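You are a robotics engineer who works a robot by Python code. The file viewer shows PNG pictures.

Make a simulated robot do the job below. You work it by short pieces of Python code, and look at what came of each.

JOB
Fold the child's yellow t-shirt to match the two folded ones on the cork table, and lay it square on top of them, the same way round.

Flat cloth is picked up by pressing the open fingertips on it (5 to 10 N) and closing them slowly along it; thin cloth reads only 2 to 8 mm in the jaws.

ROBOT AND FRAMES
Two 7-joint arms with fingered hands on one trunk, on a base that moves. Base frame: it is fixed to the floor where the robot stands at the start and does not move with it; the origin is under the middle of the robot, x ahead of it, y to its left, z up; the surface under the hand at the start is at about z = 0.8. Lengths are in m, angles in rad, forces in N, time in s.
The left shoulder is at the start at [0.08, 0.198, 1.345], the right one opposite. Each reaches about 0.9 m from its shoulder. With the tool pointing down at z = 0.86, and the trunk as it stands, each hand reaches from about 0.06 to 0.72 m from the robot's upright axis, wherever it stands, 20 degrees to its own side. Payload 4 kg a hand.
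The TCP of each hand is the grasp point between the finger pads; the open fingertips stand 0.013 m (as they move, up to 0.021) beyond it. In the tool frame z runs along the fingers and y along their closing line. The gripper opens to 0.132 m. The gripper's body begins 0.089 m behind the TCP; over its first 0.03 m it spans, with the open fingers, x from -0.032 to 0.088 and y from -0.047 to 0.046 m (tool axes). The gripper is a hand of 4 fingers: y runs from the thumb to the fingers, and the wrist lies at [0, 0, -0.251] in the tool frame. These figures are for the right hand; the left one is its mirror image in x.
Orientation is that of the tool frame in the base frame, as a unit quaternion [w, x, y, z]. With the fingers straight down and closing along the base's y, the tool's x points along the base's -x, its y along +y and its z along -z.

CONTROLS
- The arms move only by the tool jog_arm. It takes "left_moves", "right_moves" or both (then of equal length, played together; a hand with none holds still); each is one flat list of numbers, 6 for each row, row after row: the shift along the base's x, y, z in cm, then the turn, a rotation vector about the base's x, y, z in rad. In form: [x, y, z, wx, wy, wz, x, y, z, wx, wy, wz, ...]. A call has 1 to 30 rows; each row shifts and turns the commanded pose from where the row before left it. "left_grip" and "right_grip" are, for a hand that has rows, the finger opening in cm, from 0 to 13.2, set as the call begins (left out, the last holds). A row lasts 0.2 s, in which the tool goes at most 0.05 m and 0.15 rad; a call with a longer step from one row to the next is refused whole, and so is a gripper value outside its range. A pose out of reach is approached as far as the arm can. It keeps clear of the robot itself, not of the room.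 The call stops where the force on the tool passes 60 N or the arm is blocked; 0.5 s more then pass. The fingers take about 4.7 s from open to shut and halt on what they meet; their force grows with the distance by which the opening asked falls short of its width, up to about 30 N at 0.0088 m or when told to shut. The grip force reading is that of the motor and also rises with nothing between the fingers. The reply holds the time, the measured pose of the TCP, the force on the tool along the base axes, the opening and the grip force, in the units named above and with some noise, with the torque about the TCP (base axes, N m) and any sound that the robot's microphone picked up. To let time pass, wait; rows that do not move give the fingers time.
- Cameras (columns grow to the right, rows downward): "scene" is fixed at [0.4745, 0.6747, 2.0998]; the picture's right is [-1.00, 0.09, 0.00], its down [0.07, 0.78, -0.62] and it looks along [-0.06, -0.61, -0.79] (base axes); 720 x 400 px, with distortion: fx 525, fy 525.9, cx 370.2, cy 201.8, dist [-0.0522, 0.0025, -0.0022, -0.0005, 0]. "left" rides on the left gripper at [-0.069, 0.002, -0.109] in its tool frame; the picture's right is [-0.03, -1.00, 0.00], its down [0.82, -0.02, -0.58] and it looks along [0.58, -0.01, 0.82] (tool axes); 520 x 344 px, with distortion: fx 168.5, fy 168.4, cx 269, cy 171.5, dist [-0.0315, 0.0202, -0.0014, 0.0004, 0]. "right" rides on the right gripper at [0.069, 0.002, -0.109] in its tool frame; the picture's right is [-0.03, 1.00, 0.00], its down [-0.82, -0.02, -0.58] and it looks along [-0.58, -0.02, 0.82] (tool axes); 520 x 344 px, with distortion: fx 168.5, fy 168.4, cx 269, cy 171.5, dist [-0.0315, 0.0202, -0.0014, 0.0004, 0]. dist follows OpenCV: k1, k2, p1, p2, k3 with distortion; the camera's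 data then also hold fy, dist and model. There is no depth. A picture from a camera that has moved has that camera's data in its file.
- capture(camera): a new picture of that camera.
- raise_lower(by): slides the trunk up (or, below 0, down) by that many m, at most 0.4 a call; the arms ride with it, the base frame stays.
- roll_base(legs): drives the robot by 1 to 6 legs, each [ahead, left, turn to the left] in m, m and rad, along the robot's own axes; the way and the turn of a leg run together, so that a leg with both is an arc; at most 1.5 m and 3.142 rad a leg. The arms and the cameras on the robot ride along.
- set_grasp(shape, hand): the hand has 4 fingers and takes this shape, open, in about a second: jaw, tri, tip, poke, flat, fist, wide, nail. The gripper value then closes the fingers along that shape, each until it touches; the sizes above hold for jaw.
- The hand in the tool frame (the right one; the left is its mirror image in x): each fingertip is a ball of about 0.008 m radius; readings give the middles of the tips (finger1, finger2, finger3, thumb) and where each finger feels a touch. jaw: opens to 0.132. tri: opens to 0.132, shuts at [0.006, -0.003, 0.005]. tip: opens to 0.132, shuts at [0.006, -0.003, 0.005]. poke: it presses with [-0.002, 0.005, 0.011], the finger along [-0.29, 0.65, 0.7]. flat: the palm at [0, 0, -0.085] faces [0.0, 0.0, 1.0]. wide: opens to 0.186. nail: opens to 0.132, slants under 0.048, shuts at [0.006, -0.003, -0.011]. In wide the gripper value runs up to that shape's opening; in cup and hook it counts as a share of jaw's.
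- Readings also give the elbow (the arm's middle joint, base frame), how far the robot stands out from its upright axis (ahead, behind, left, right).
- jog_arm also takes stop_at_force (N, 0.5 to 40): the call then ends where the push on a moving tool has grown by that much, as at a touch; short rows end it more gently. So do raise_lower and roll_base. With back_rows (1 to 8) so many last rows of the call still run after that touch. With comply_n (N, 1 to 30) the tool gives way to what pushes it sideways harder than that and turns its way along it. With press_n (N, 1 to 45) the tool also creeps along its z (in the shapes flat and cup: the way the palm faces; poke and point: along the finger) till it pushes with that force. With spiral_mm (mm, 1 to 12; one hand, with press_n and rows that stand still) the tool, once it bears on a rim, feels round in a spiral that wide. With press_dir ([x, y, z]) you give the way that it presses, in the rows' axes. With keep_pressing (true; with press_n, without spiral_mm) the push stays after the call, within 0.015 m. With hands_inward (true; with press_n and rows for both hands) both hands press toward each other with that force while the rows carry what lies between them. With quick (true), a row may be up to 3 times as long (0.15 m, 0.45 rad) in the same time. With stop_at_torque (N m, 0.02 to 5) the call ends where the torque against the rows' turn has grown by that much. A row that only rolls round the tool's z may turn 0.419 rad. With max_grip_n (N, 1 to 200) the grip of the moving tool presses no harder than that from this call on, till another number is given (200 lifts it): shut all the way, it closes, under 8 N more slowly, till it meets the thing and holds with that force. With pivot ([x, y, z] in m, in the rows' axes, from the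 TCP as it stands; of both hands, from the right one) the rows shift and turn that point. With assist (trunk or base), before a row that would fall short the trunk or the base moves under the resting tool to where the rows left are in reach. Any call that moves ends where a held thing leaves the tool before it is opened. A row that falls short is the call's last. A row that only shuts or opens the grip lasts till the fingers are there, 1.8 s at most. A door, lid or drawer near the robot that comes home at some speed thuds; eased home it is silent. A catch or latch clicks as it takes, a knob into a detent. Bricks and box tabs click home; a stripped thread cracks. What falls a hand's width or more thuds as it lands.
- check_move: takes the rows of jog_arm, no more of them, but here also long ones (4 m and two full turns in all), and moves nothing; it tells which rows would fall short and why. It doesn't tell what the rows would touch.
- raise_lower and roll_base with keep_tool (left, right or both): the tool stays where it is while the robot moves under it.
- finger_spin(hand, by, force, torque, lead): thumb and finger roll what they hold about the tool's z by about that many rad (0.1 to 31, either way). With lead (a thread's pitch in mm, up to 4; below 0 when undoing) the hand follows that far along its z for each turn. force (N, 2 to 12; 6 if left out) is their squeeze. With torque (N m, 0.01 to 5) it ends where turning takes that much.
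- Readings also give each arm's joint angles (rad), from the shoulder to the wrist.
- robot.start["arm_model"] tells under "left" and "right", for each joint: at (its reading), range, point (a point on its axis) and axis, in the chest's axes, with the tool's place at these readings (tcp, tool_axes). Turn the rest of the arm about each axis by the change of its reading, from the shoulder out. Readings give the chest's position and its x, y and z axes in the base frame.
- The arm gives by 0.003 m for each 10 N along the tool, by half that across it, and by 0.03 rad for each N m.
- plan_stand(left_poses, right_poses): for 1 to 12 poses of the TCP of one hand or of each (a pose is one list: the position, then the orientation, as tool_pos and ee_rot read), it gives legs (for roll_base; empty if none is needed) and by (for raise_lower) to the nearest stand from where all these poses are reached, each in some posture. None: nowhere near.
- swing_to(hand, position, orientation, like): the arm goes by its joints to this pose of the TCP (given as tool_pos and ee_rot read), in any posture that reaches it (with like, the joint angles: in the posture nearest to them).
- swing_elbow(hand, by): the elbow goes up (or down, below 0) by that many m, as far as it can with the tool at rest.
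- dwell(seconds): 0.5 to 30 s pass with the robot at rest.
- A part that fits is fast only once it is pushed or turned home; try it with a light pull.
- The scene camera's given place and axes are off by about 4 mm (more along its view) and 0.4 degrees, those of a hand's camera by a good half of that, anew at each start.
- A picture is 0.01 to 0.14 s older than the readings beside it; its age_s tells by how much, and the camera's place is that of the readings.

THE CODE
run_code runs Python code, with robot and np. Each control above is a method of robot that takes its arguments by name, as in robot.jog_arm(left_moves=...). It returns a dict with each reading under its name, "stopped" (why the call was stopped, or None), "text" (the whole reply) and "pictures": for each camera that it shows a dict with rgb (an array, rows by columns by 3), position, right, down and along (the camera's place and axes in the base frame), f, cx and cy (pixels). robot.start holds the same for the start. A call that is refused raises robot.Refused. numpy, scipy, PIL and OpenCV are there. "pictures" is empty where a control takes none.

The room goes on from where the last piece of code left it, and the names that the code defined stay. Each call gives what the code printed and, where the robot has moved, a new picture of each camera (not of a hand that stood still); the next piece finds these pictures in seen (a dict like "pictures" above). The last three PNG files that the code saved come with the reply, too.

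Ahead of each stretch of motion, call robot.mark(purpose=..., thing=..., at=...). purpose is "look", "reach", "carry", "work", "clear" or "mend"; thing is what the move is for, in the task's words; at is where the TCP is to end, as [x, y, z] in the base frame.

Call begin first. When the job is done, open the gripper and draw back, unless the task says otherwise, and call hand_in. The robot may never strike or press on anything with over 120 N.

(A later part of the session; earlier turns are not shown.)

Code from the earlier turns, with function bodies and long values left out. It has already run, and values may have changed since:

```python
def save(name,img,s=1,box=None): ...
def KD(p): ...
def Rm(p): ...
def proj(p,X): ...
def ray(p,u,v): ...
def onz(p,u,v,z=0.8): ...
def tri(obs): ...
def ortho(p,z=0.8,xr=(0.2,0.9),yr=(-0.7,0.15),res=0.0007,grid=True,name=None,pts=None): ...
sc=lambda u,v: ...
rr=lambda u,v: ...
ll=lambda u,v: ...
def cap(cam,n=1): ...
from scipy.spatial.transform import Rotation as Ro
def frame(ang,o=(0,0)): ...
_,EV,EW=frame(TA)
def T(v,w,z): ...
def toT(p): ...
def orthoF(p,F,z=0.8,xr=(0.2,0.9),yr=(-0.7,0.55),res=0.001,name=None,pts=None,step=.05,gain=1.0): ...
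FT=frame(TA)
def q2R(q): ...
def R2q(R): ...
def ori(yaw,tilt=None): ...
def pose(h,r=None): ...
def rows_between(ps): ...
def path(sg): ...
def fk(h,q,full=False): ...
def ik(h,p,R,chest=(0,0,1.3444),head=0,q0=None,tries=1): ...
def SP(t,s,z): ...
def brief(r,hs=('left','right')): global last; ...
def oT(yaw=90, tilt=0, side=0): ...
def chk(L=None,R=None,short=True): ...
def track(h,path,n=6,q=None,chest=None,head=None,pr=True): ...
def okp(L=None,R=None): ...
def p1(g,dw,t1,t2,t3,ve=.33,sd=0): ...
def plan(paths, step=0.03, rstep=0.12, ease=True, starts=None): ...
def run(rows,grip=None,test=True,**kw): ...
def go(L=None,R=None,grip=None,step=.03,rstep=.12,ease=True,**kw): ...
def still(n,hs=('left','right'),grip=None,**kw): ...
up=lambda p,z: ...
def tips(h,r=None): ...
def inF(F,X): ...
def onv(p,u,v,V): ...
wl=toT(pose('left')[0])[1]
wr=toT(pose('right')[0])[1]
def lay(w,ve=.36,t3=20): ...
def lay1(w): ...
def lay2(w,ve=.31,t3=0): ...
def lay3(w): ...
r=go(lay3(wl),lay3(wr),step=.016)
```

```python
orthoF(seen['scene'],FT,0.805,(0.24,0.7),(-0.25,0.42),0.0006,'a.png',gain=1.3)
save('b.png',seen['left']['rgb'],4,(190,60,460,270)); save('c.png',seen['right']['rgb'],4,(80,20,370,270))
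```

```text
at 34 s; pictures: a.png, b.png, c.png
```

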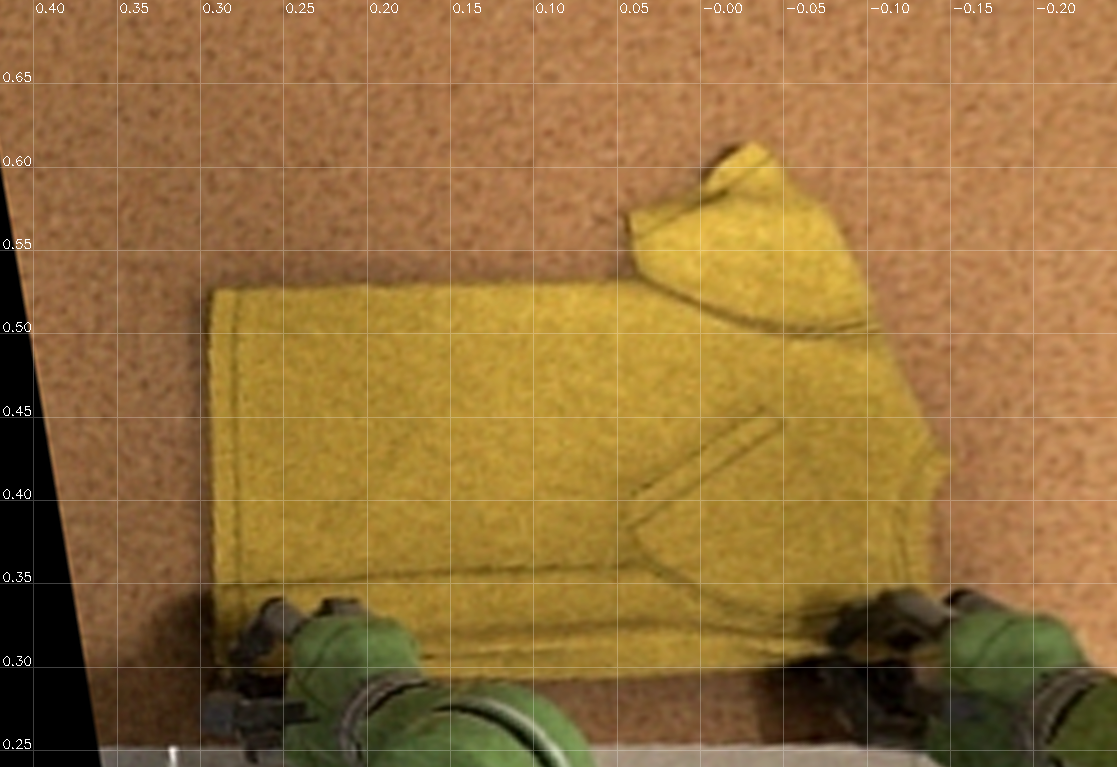

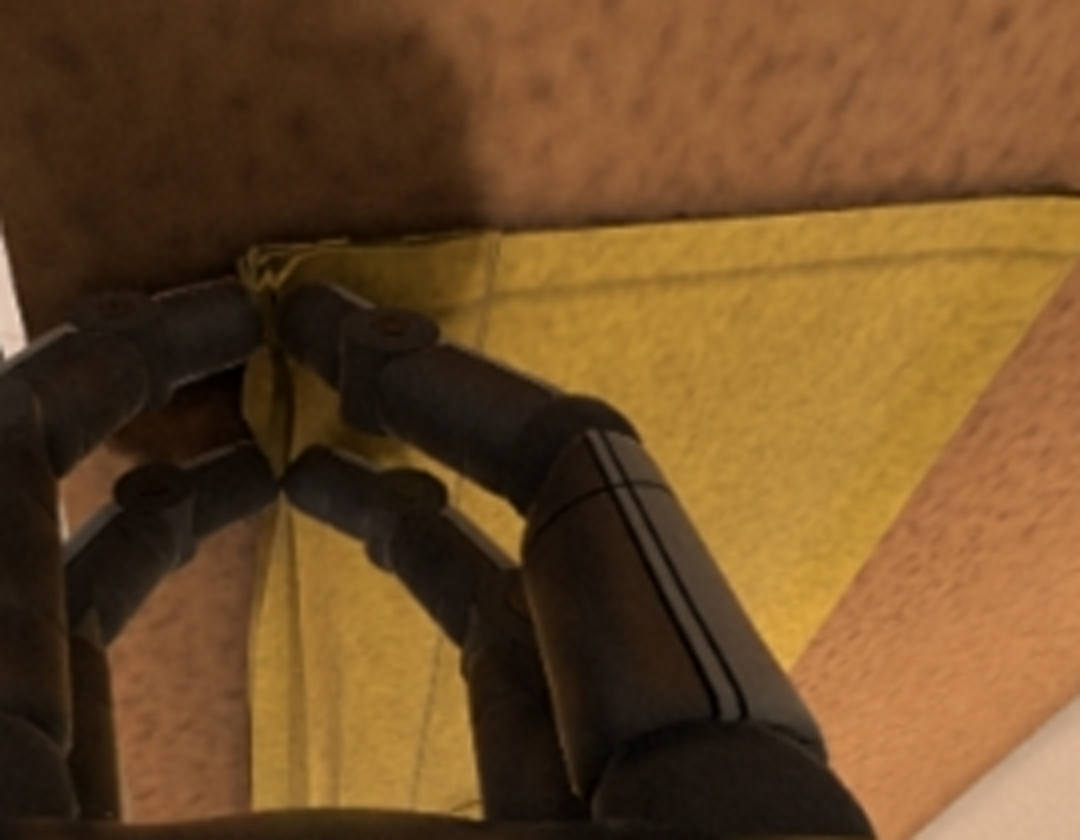

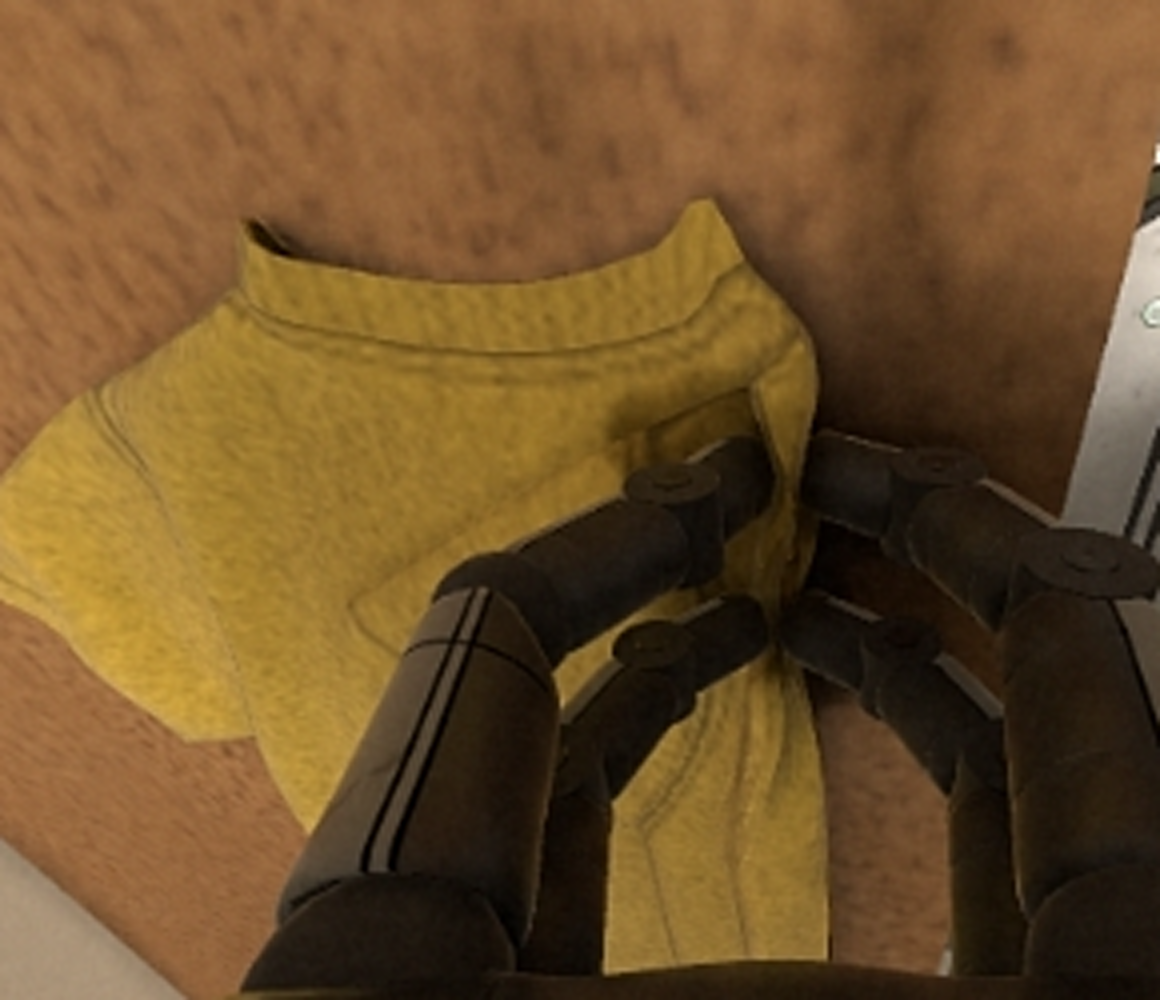

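```python
robot.mark(purpose='clear',thing="yellow t-shirt, let go of the first fold",at=[float(x) for x in T(.33,wr,.89)])
o=plan({'left':[(T(.30,wl,.85),oT(90,12)),(T(.34,wl,.895),oT(90,5))],'right':[(T(.30,wr,.85),oT(90,12)),(T(.34,wr+.015,.895),oT(90,5))]},step=.02)
pre=np.zeros((6,6)); pre[1:4,:3]=-EV*.15
r=run({h:np.r_[pre,o[h]] for h in o},grip=3.6)
```

```text
t 37.6 stopped None base [-0.0131, 0.1132, -0.257] chest [-0.0119, 0.1095, 1.3381]
  left T [0.3362 0.2634 0.8959] F [0.2, -2.4, -1.2] w 0.0377 g 0.0 q [-0.127, -0.627, 0.908, 1.724, 2.171, 2.471, -0.84]
  right T [ 0.336  -0.0754  0.895 ] F [1.2, 2.6, 3.1] w 0.0365 g 0.1 q [-0.075, -0.745, 1.093, 1.592, 2.258, 2.351, -0.81]
at 38 s; pictures: scene, right, left
```

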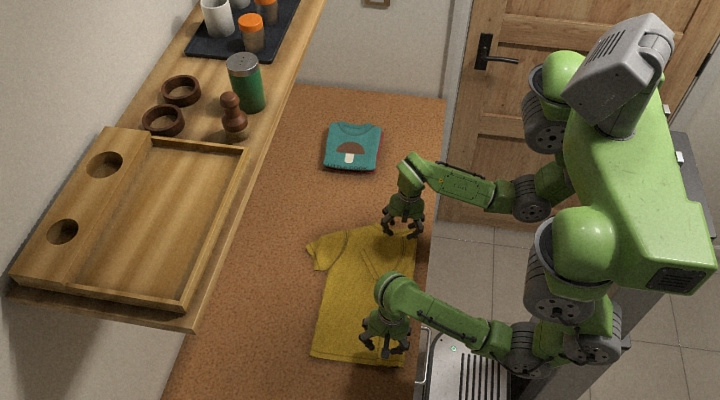

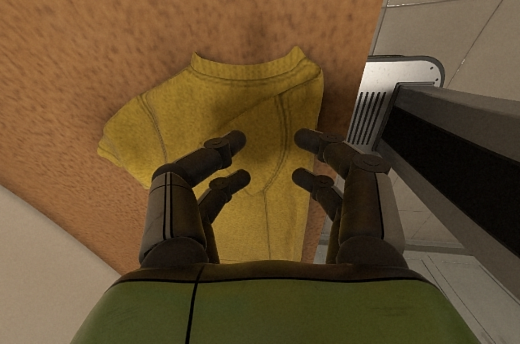

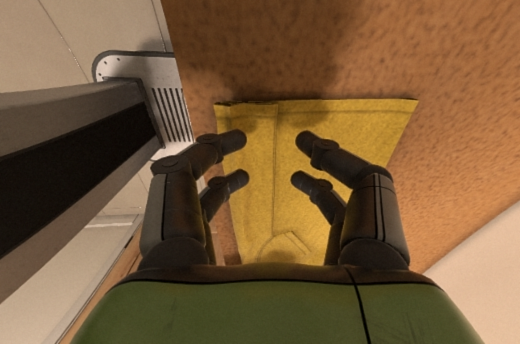

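```python
G=dict(seen); G['scene']=cap('scene',3)
orthoF(G['scene'],FT,0.805,(0.24,0.66),(-0.2,0.36),0.0005,'a.png',gain=1.3,step=.02)
orthoF(G['right'],FT,0.805,(0.24,0.66),(-0.2,0.36),0.0005,'b.png',gain=1.3,step=.02)
orthoF(G['left'],FT,0.805,(0.24,0.66),(-0.2,0.36),0.0005,'c.png',gain=1.3,step=.02)
```

```text
at 38 s; pictures: a.png, b.png, c.png
```

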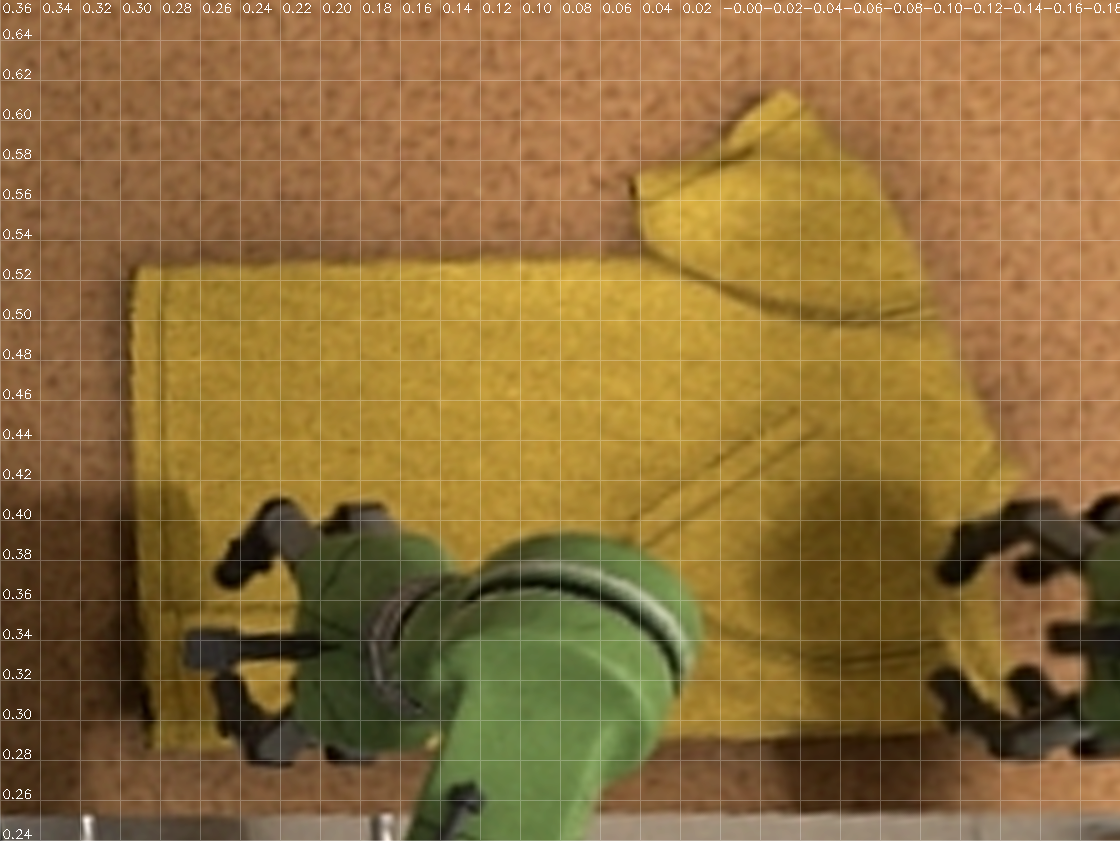

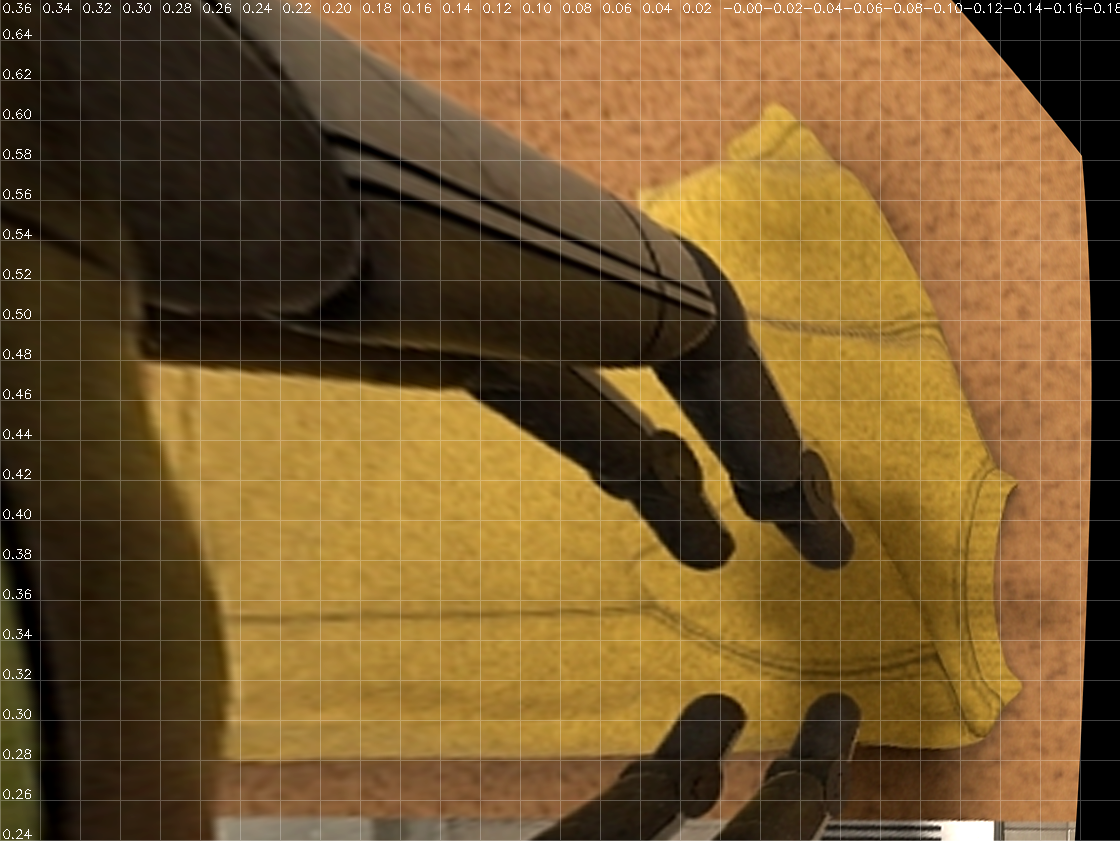

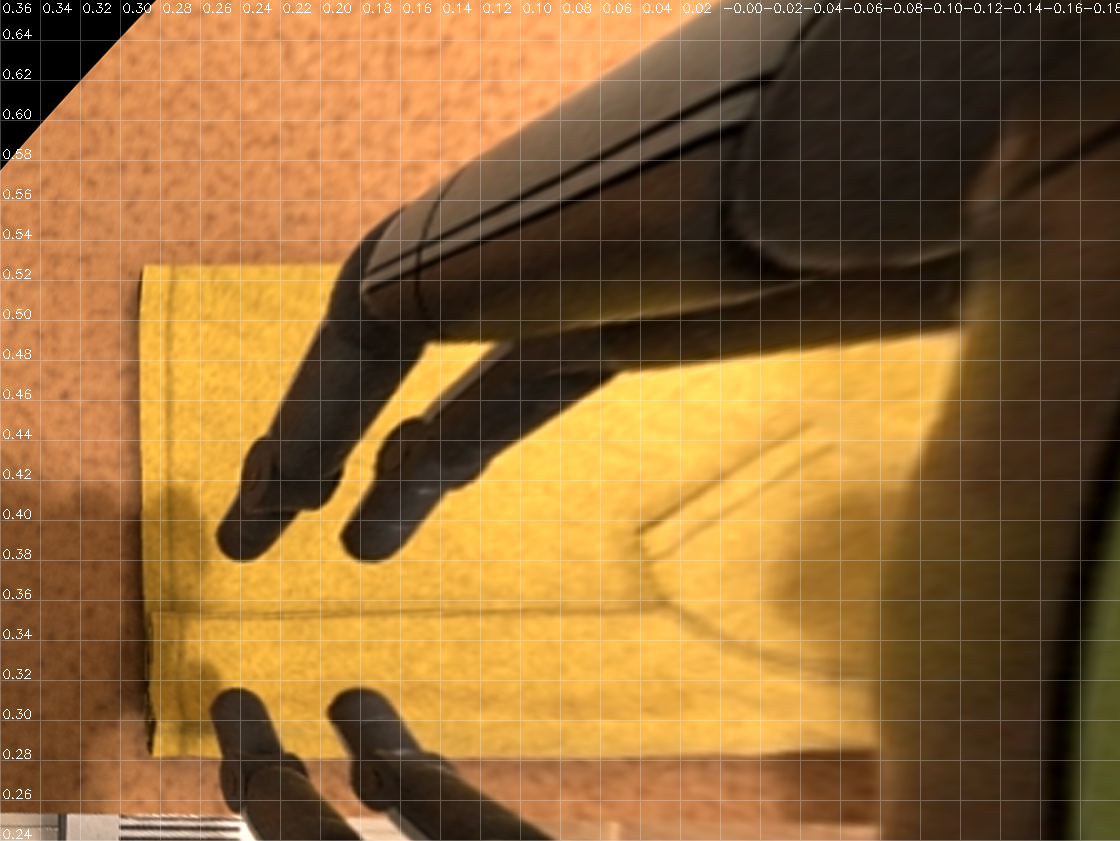

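```python
def oY(yaw,tilt=0,roll=0):
    # tilt about the hand's own x (fingers toward the thumb side), roll about its closing line
    Rz=Ro.from_euler('z',yaw-90,degrees=True)
    return Rz*oT(90,tilt,roll)
hL=T(.500,.263,.835); hR=T(.566,-.012,.835)
robot.mark(purpose='reach',thing="yellow t-shirt, far hem corner and sleeve cuff",at=[float(x) for x in up(hR,.816)])
r=go([(T(.44,.263,.885),oY(90,2)),(hL,oY(90))],[(T(.48,-.035,.885),oY(110,2)),(hR,oY(122))],grip=3.0)
```

```text
t 40.9 stopped None base [-0.0131, 0.1132, -0.257] chest [-0.009, 0.109, 1.3439]
  left T [0.5    0.2632 0.834 ] F [1.3, -2.3, -0.6] w 0.0293 g 0.2 q [-0.077, 0.112, 0.555, 1.084, 2.382, 2.175, -0.677]
  right T [ 0.5654 -0.0127  0.8342] F [3.4, 2.7, 2.5] w 0.0295 g 0.1 q [-0.157, 0.405, 0.538, 0.639, 2.524, 1.918, -1.018]
at 41 s; pictures: scene, right, left
```

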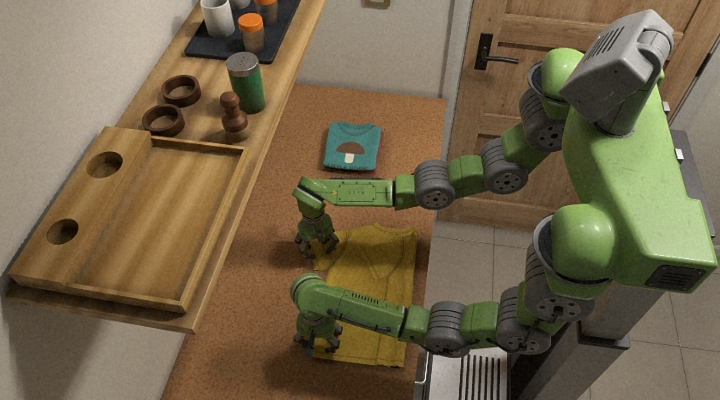

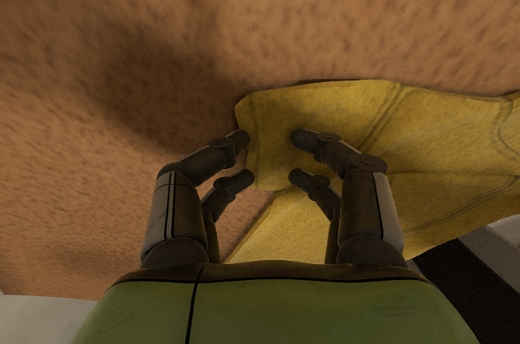

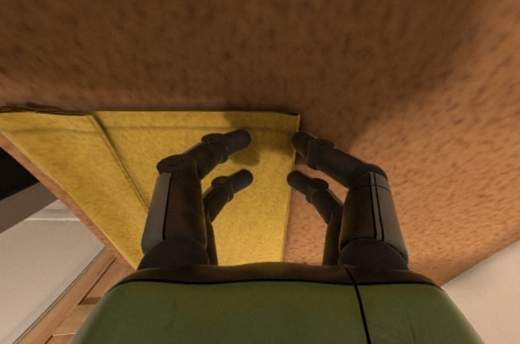

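```python
print(inF(FT,tips('left')).round(4),inF(FT,tips('right')).round(4))
orthoF(seen['right'],FT,0.804,(0.42,0.66),(-0.14,0.1),0.0003,'a.png',pts=inF(FT,tips('right')),gain=1.5,step=.02)
orthoF(seen['left'],FT,0.803,(0.34,0.58),(0.14,0.34),0.0003,'b.png',pts=inF(FT,tips('left')),gain=1.3,step=.02)
H=dict(seen)
```

```text
[[0.4769 0.2814 0.829 ]
 [0.4775 0.2451 0.8287]
 [0.5233 0.2452 0.8291]
 [0.5229 0.2811 0.8291]] [[ 0.5547 -0.0404  0.8292]
 [ 0.5369 -0.0095  0.8291]
 [ 0.5757  0.0145  0.8288]
 [ 0.5949 -0.0158  0.8293]]
at 41 s; pictures: a.png, b.png
```

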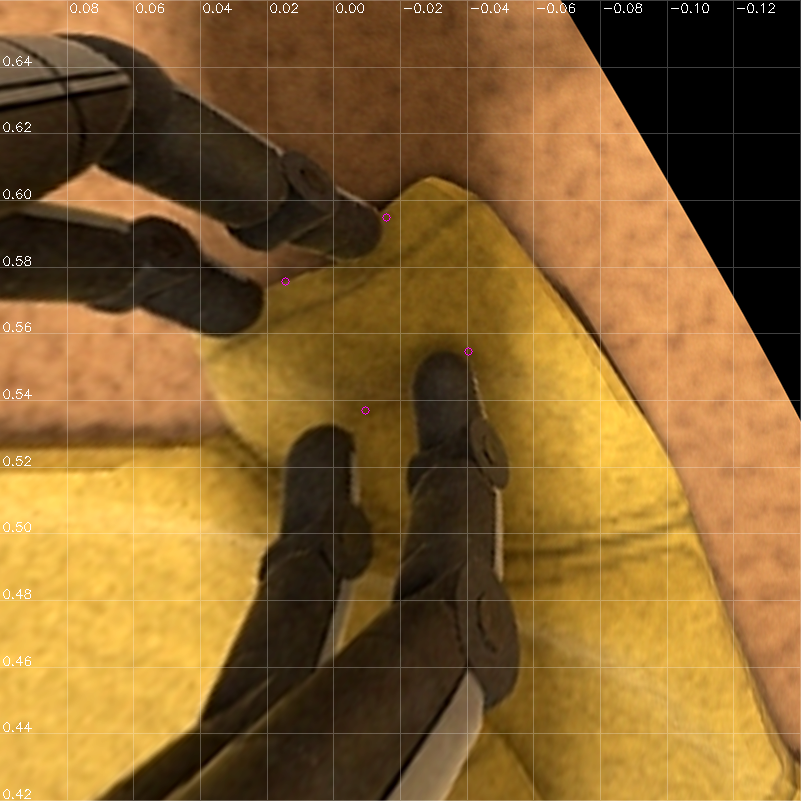

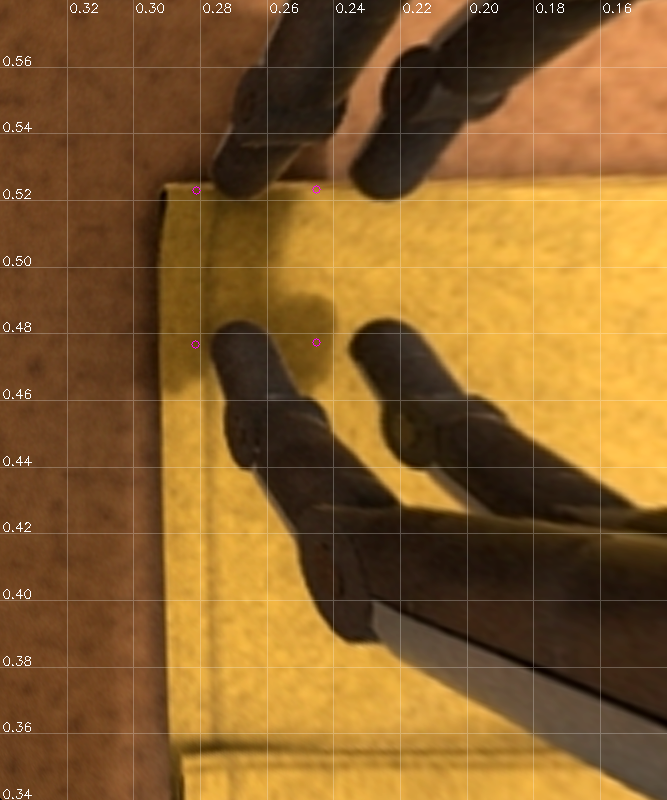

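```python
robot.mark(purpose='reach',thing="yellow t-shirt, pinch hem corner and cuff",at=[float(x) for x in up(hR,.816)])
nR=.845*EV+.534*EW
r=go([(T(.4985,.264,.814),oY(90))],[(T(.566,-.012,.814)-.003*nR,oY(122))],step=.006,ease=False)
rows={'left':np.zeros((8,6)),'right':np.zeros((8,6))}
rows['left'][0:4,:3]=-EV*.15; rows['right'][0:4,:3]=-nR*.15
r=run(rows,grip=0,test=False,press_n=9)
print([l for l in r['text'].split('\n') if 'touch' in l or 'mean' in l or 'finger' in l])
```

```text
t 42.1 stopped None base [-0.0131, 0.1132, -0.257] chest [-0.0101, 0.1093, 1.3441]
  left T [0.4995 0.2641 0.8164] F [-0.6, -3.1, 5.0] w 0.0295 g 0.0 q [-0.08, 0.133, 0.506, 1.063, 2.416, 2.103, -0.634]
  right T [ 0.5639 -0.013   0.8158] F [2.6, 4.5, 6.8] w 0.0295 g 0.0 q [-0.157, 0.433, 0.478, 0.618, 2.557, 1.848, -0.993]
t 44.2 stopped None base [-0.0131, 0.1132, -0.257] chest [-0.0112, 0.1097, 1.3439]
  left T [0.493  0.2636 0.8152] F [-1.8, -1.4, 7.2] w 0.0 g 30.0 q [-0.08, 0.11, 0.513, 1.082, 2.417, 2.108, -0.637]
  right T [ 0.5594 -0.0164  0.8165] F [5.0, 6.5, 9.6] w 0.0 g 30.3 q [-0.152, 0.405, 0.499, 0.637, 2.55, 1.862, -1.005]
['left_mean force: [-0.97, -1.52, 7.45]', 'left_fingertips: [[-0.018, 0.0142, 0.0023], [0.0177, 0.0119, 0.0041], [0.0186, -0.0023, 0.0051], [-0.0192, -0.0022, 0.004]]', 'right_mean force: [5.16, 6.16, 9.88]', 'right_fingertips: [[0.0183, 0.0121, 0.0054], [-0.0179, 0.0087, 0.0046], [-0.0182, -0.0074, 0.0062], [0.0183, -0.0033, 0.0053]]']
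at 44 s; pictures: scene, right, left
```

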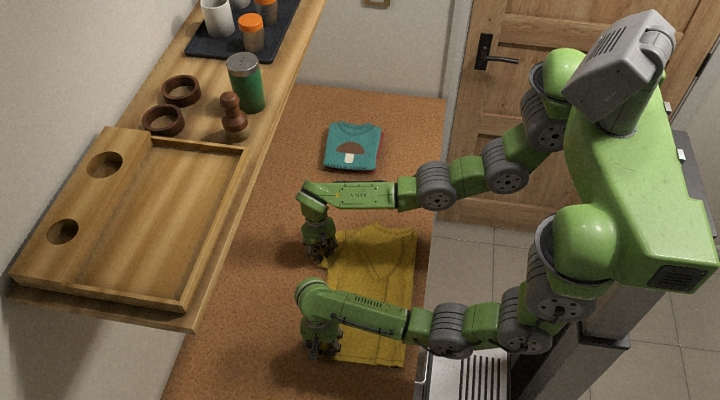

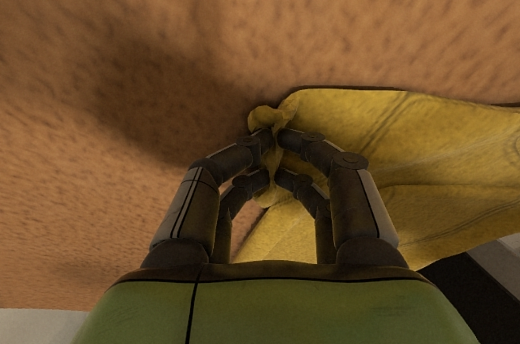

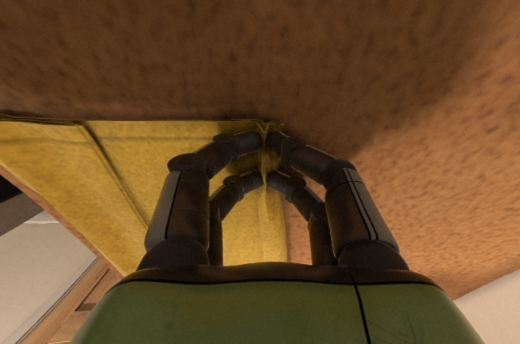

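```python
save('a.png',seen['right']['rgb'],5,(180,60,400,240)); save('b.png',seen['left']['rgb'],5,(130,70,350,250))
orthoF(seen['scene'],FT,0.805,(0.24,0.66),(-0.2,0.36),0.0005,'c.png',gain=1.3,step=.02)
print(inF(FT,tips('left')).round(4),inF(FT,tips('right')).round(4))
```

```text
[[0.4788 0.2816 0.813 ]
 [0.4812 0.2459 0.8111]
 [0.4954 0.2451 0.81  ]
 [0.4952 0.2829 0.8113]] [[ 0.5589 -0.0383  0.8111]
 [ 0.5425 -0.0059  0.8119]
 [ 0.5559  0.003   0.8103]
 [ 0.5719 -0.0301  0.8112]]
at 44 s; pictures: a.png, b.png, c.png
```

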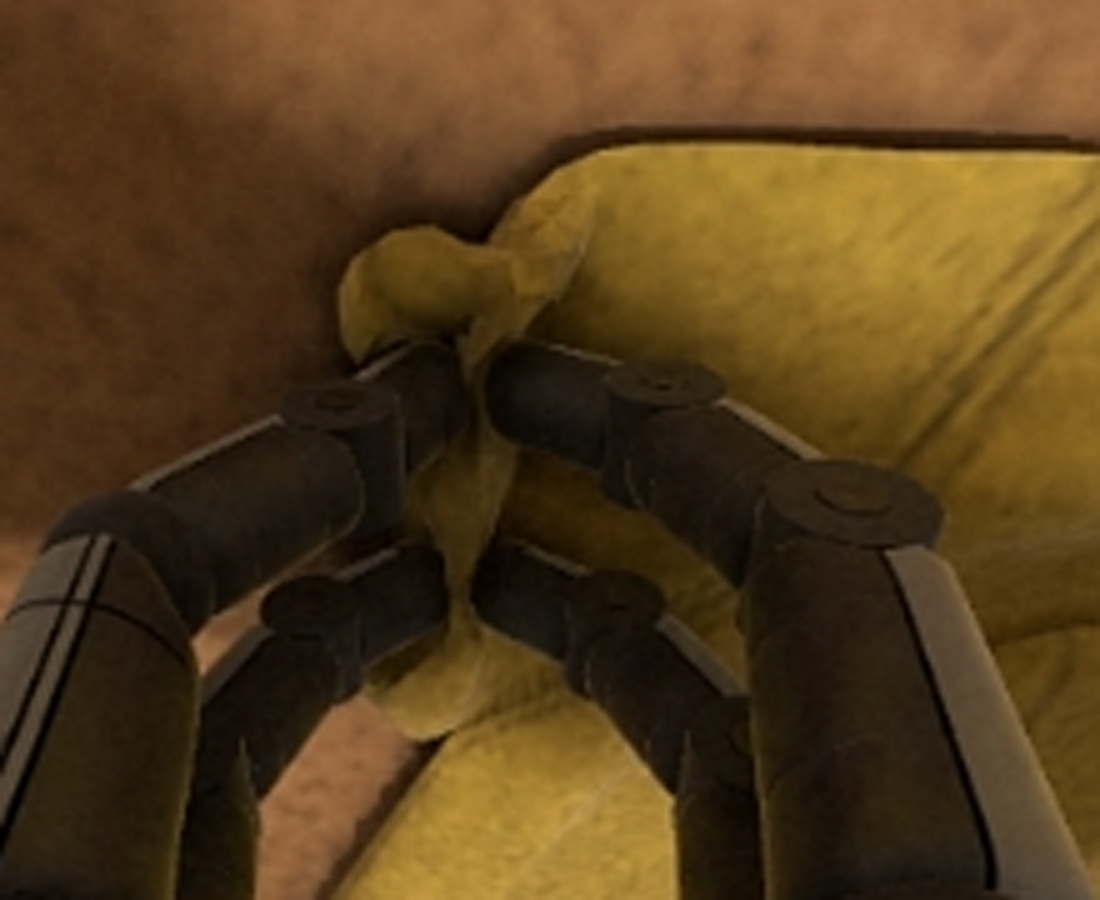

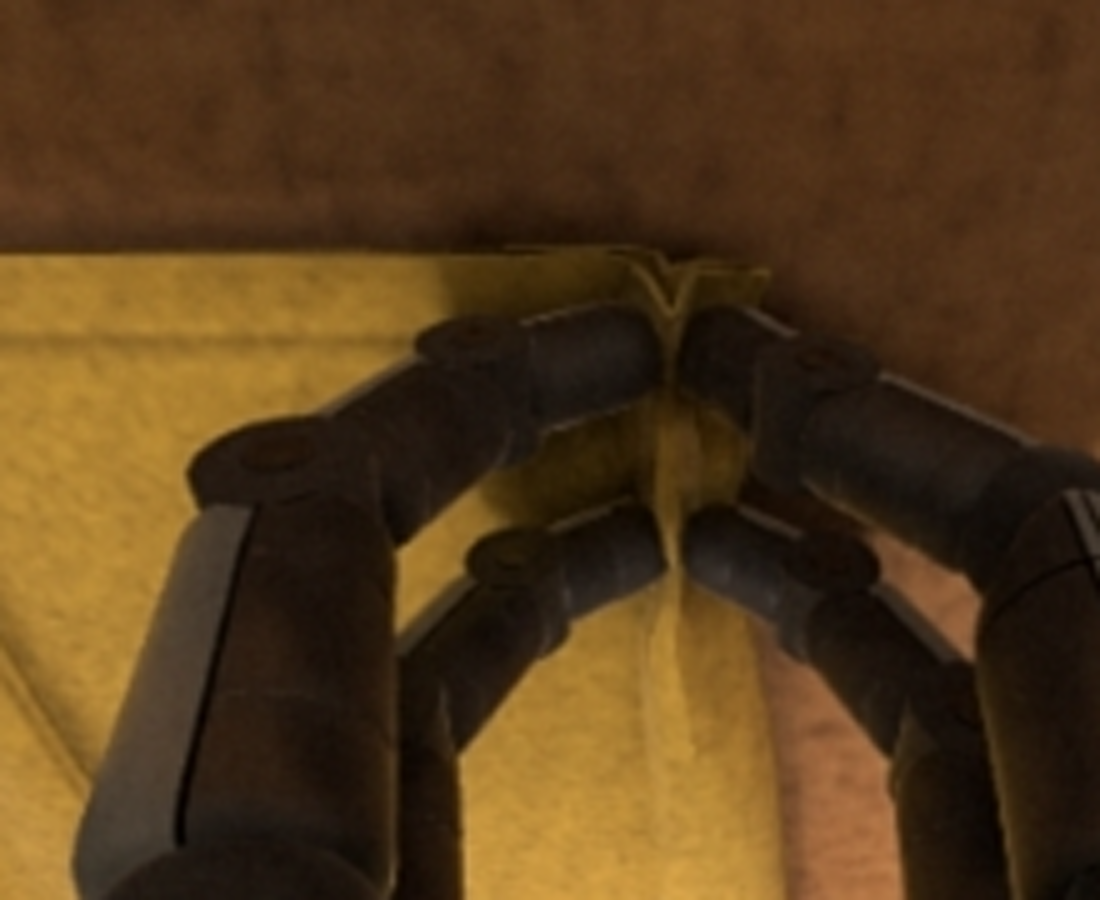

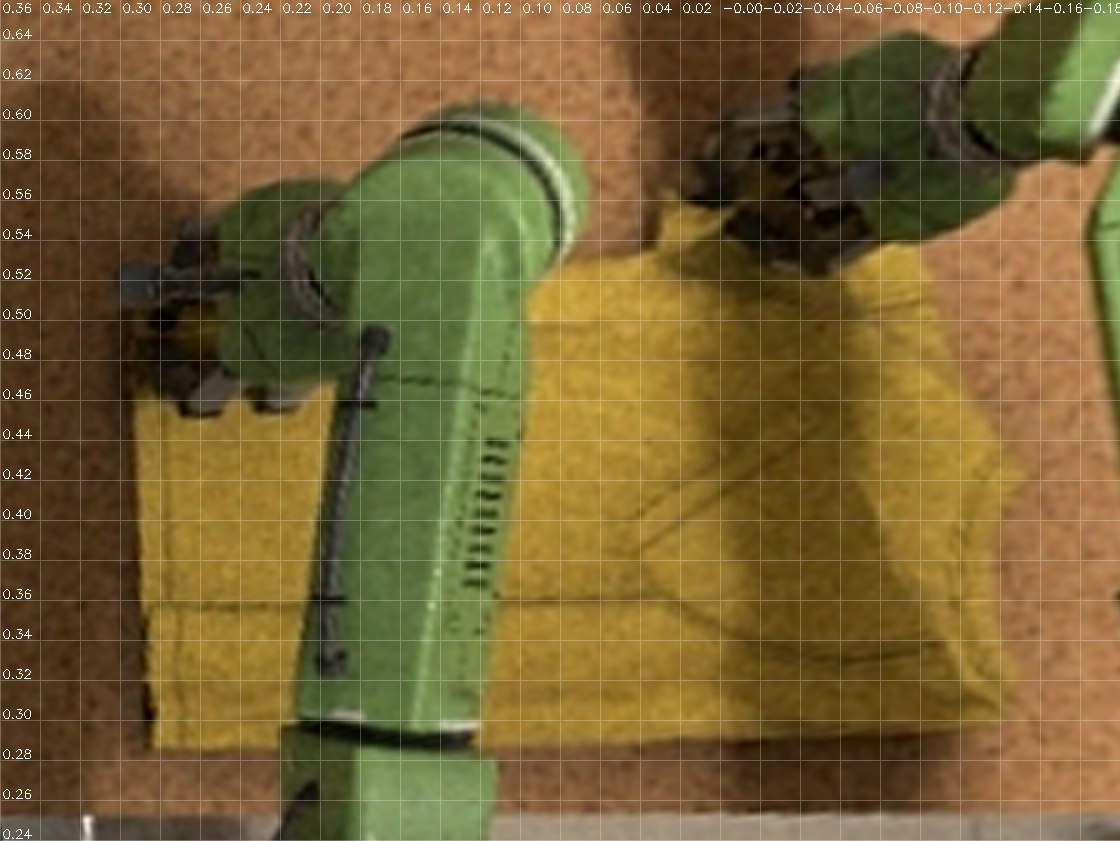

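```python
Lp=[(T(.487,.2635,.833),oY(90,4)),(T(.464,.2635,.846),oY(90,14)),(T(.446,.2635,.841),oY(90,24)),(T(.433,.2635,.829),oY(90,30))]
Rp=[(T(.518,-.0165,.86),oY(113,4,10)),(T(.462,-.017,.895),oY(90,14,18)),(T(.408,-.0175,.872),oY(68,24,11)),(T(.367,-.018,.833),oY(58,30,0))]
# check that the roll raises the cuff's shoulder-side end (tool +x)
print(Rp[1][1].apply([1,0,0]).round(2), okp(Lp,Rp))
```

```text
[-0.24 -0.92 -0.31] ok
at 44 s; pictures: scene
```

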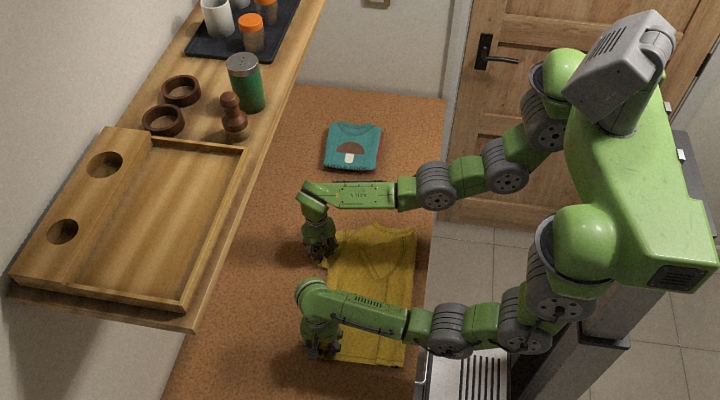

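```python
Rp=[(T(.518,-.0165,.86),oY(113,4,-9)),(T(.462,-.017,.895),oY(90,14,-15)),(T(.408,-.0175,.872),oY(68,24,-9)),(T(.367,-.018,.833),oY(58,30,0))]
print(okp(Lp,Rp))
robot.mark(purpose='work',thing="yellow t-shirt, fold the second side and sleeve in",at=[float(x) for x in Rp[-1][0]])
r=go(Lp,Rp,step=.016,rstep=.09)
```

```text
ok
t 48.6 stopped None base [-0.0131, 0.1132, -0.257] chest [-0.0116, 0.1096, 1.3439]
  left T [0.4324 0.2637 0.8261] F [1.5, -2.2, -0.1] w 0.0 g 30.0 q [-0.138, -0.459, 0.459, 1.751, 2.642, 1.459, -0.274]
  right T [ 0.3656 -0.018   0.8302] F [2.5, 1.4, 5.6] w 0.0 g 30.5 q [-0.576, -0.565, 0.618, 1.677, 2.112, 1.808, 0.541]
at 49 s; pictures: scene, right, left
```

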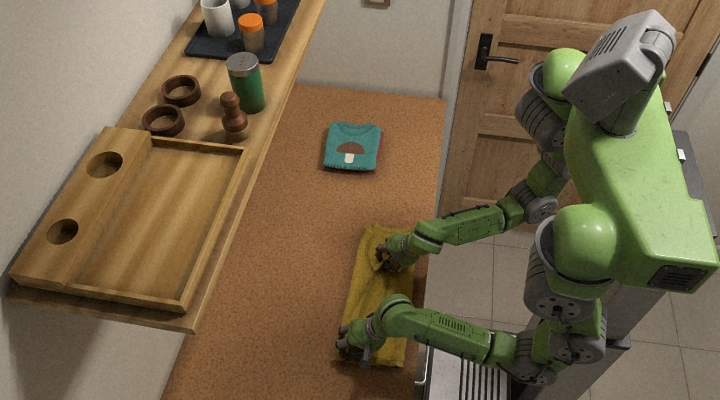

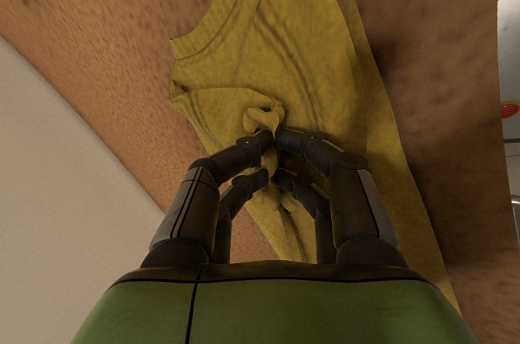

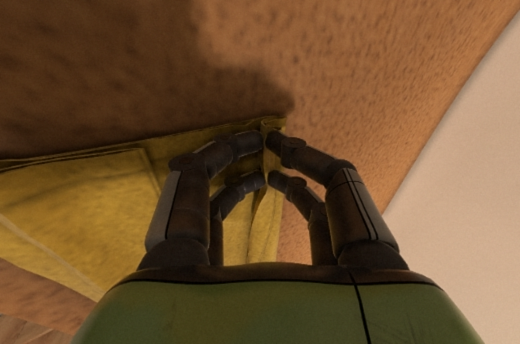

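```python
save('a.png',seen['right']['rgb'],3.5,(80,20,420,270)); save('b.png',seen['left']['rgb'],4,(100,50,400,270))
orthoF(seen['scene'],FT,0.808,(0.24,0.56),(-0.2,0.36),0.0005,'c.png',gain=1.3,step=.02)
print(inF(FT,tips('left')).round(4),inF(FT,tips('right')).round(4))
```

```text
[[0.4219 0.2814 0.8168]
 [0.4237 0.2452 0.8173]
 [0.4387 0.2458 0.8249]
 [0.4363 0.2829 0.8238]] [[ 3.498e-01 -2.960e-02  8.203e-01]
 [ 3.718e-01 -1.000e-04  8.212e-01]
 [ 3.833e-01 -7.500e-03  8.285e-01]
 [ 3.607e-01 -3.640e-02  8.272e-01]]
at 49 s; pictures: a.png, b.png, c.png
```

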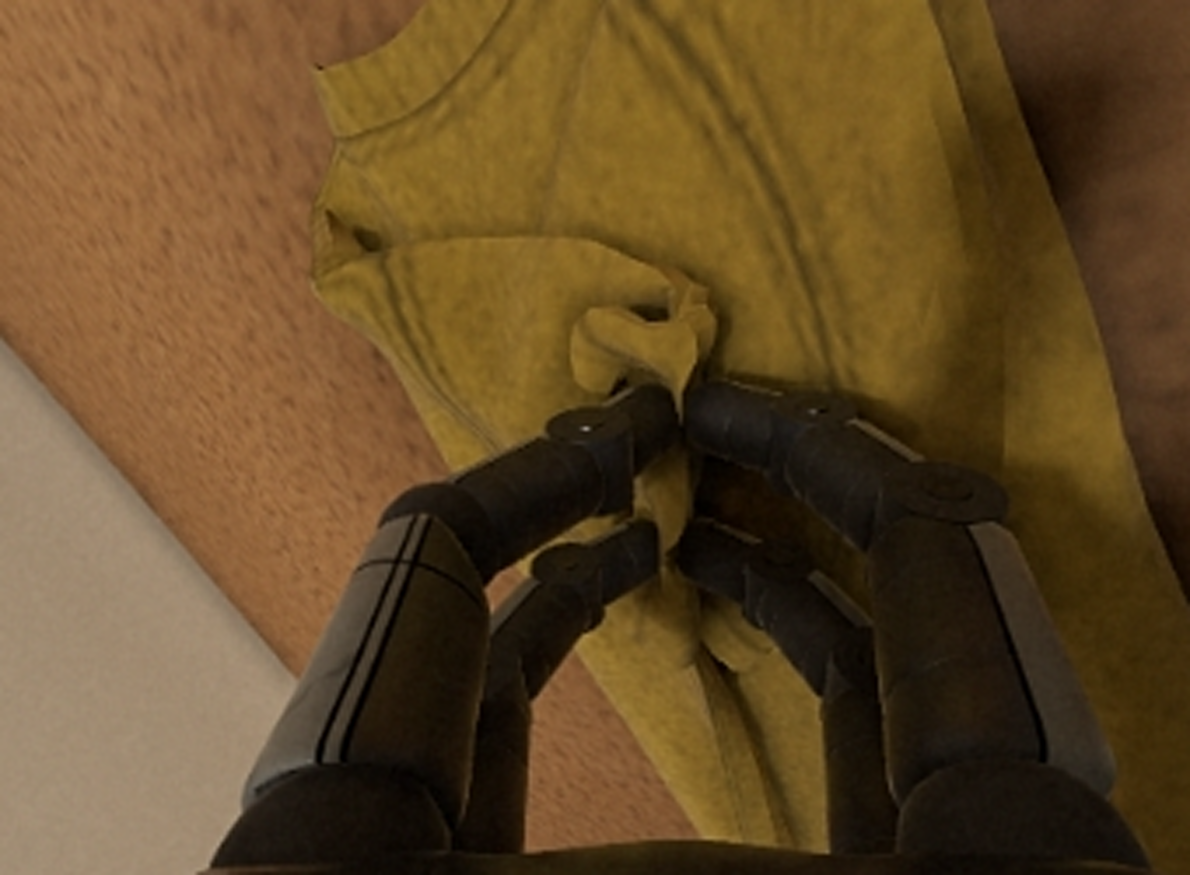

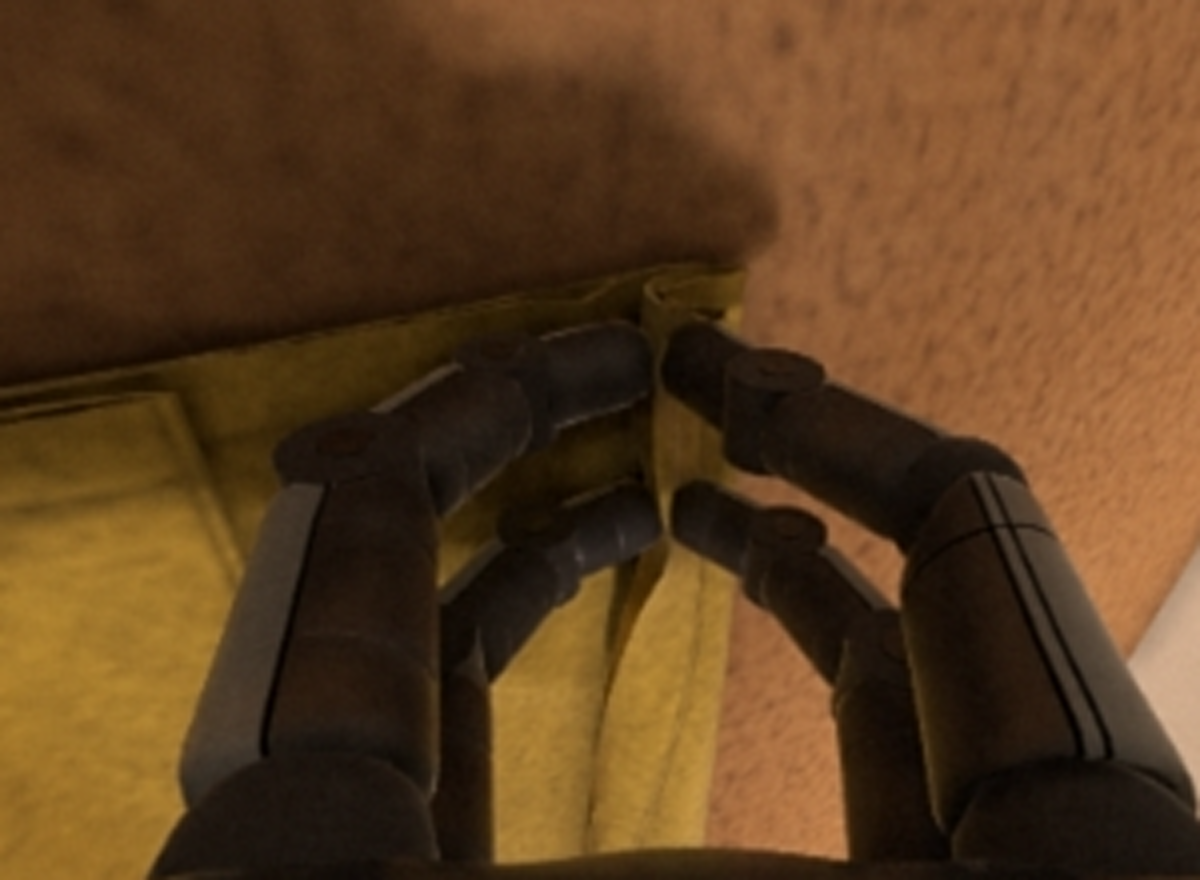

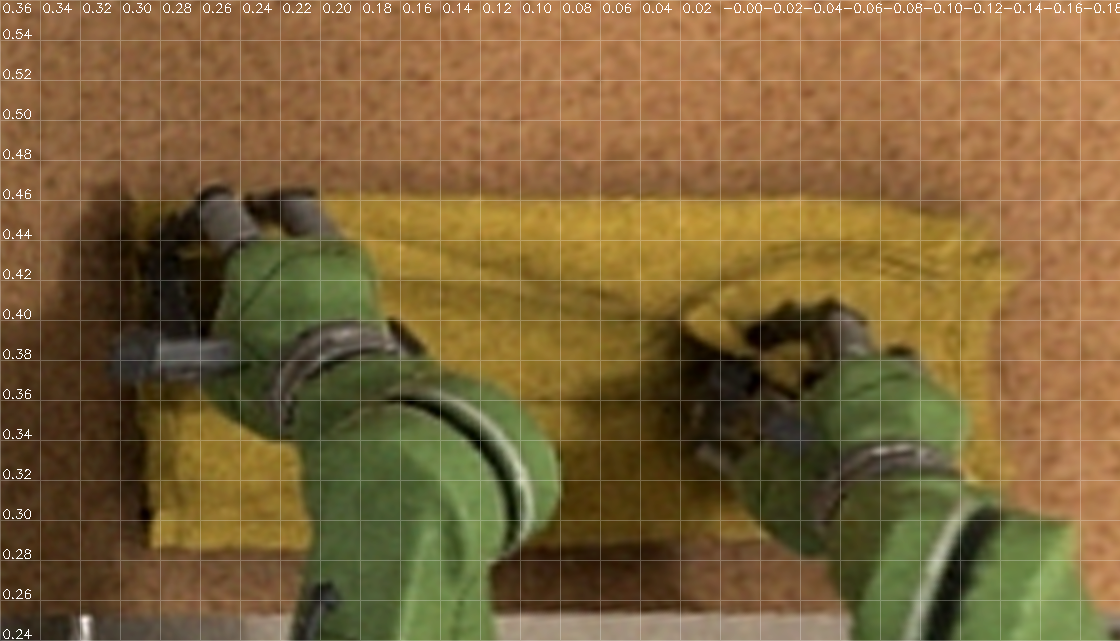

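```python
robot.mark(purpose='clear',thing="yellow t-shirt, let go of the second fold",at=[float(x) for x in T(.371,-.022,.835)])
o=plan({'left':[(T(.431,.2635,.828),oY(90,5))],'right':[(T(.371,-.022,.834),oY(60,5))]},rstep=.06,ease=False)
r=run(o,grip=4.2)
```

```text
t 50.9 stopped None base [-0.0131, 0.1132, -0.257] chest [-0.011, 0.1094, 1.3439]
  left T [0.4308 0.2634 0.8272] F [-0.6, -1.3, -1.3] w 0.0415 g 0.0 q [-0.098, -0.215, 0.625, 1.401, 2.389, 2.14, -0.644]
  right T [ 0.3705 -0.0223  0.8342] F [2.3, 1.3, 2.6] w 0.0403 g 0.0 q [-0.269, -0.443, 0.773, 1.489, 2.306, 2.183, 0.012]
at 51 s; pictures: scene, right, left
```

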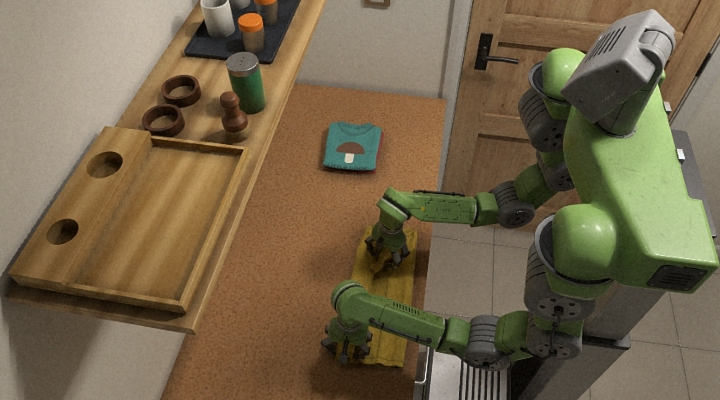

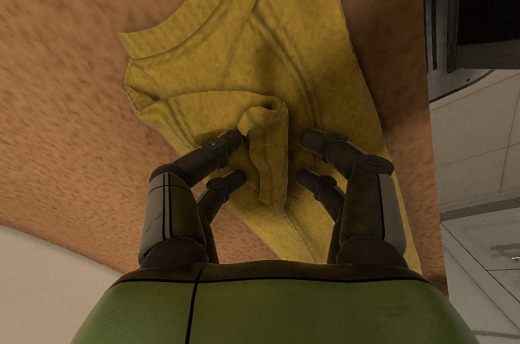

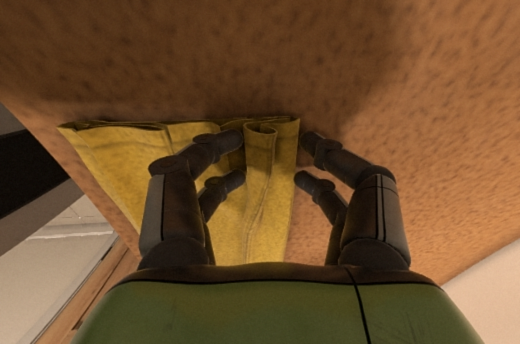

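```python
save('a.png',seen['right']['rgb'],3.5,(80,20,420,270)); save('b.png',seen['left']['rgb'],4,(100,50,400,270))
print(inF(FT,tips('left')).round(4),inF(FT,tips('right')).round(4))
```

```text
[[0.4022 0.2813 0.8186]
 [0.4026 0.2462 0.8185]
 [0.4608 0.2458 0.8241]
 [0.4598 0.2831 0.8248]] [[ 0.3378 -0.0244  0.8265]
 [ 0.3568  0.0068  0.8267]
 [ 0.4049 -0.0213  0.8305]
 [ 0.3868 -0.0522  0.8307]]
at 51 s; pictures: a.png, b.png
```

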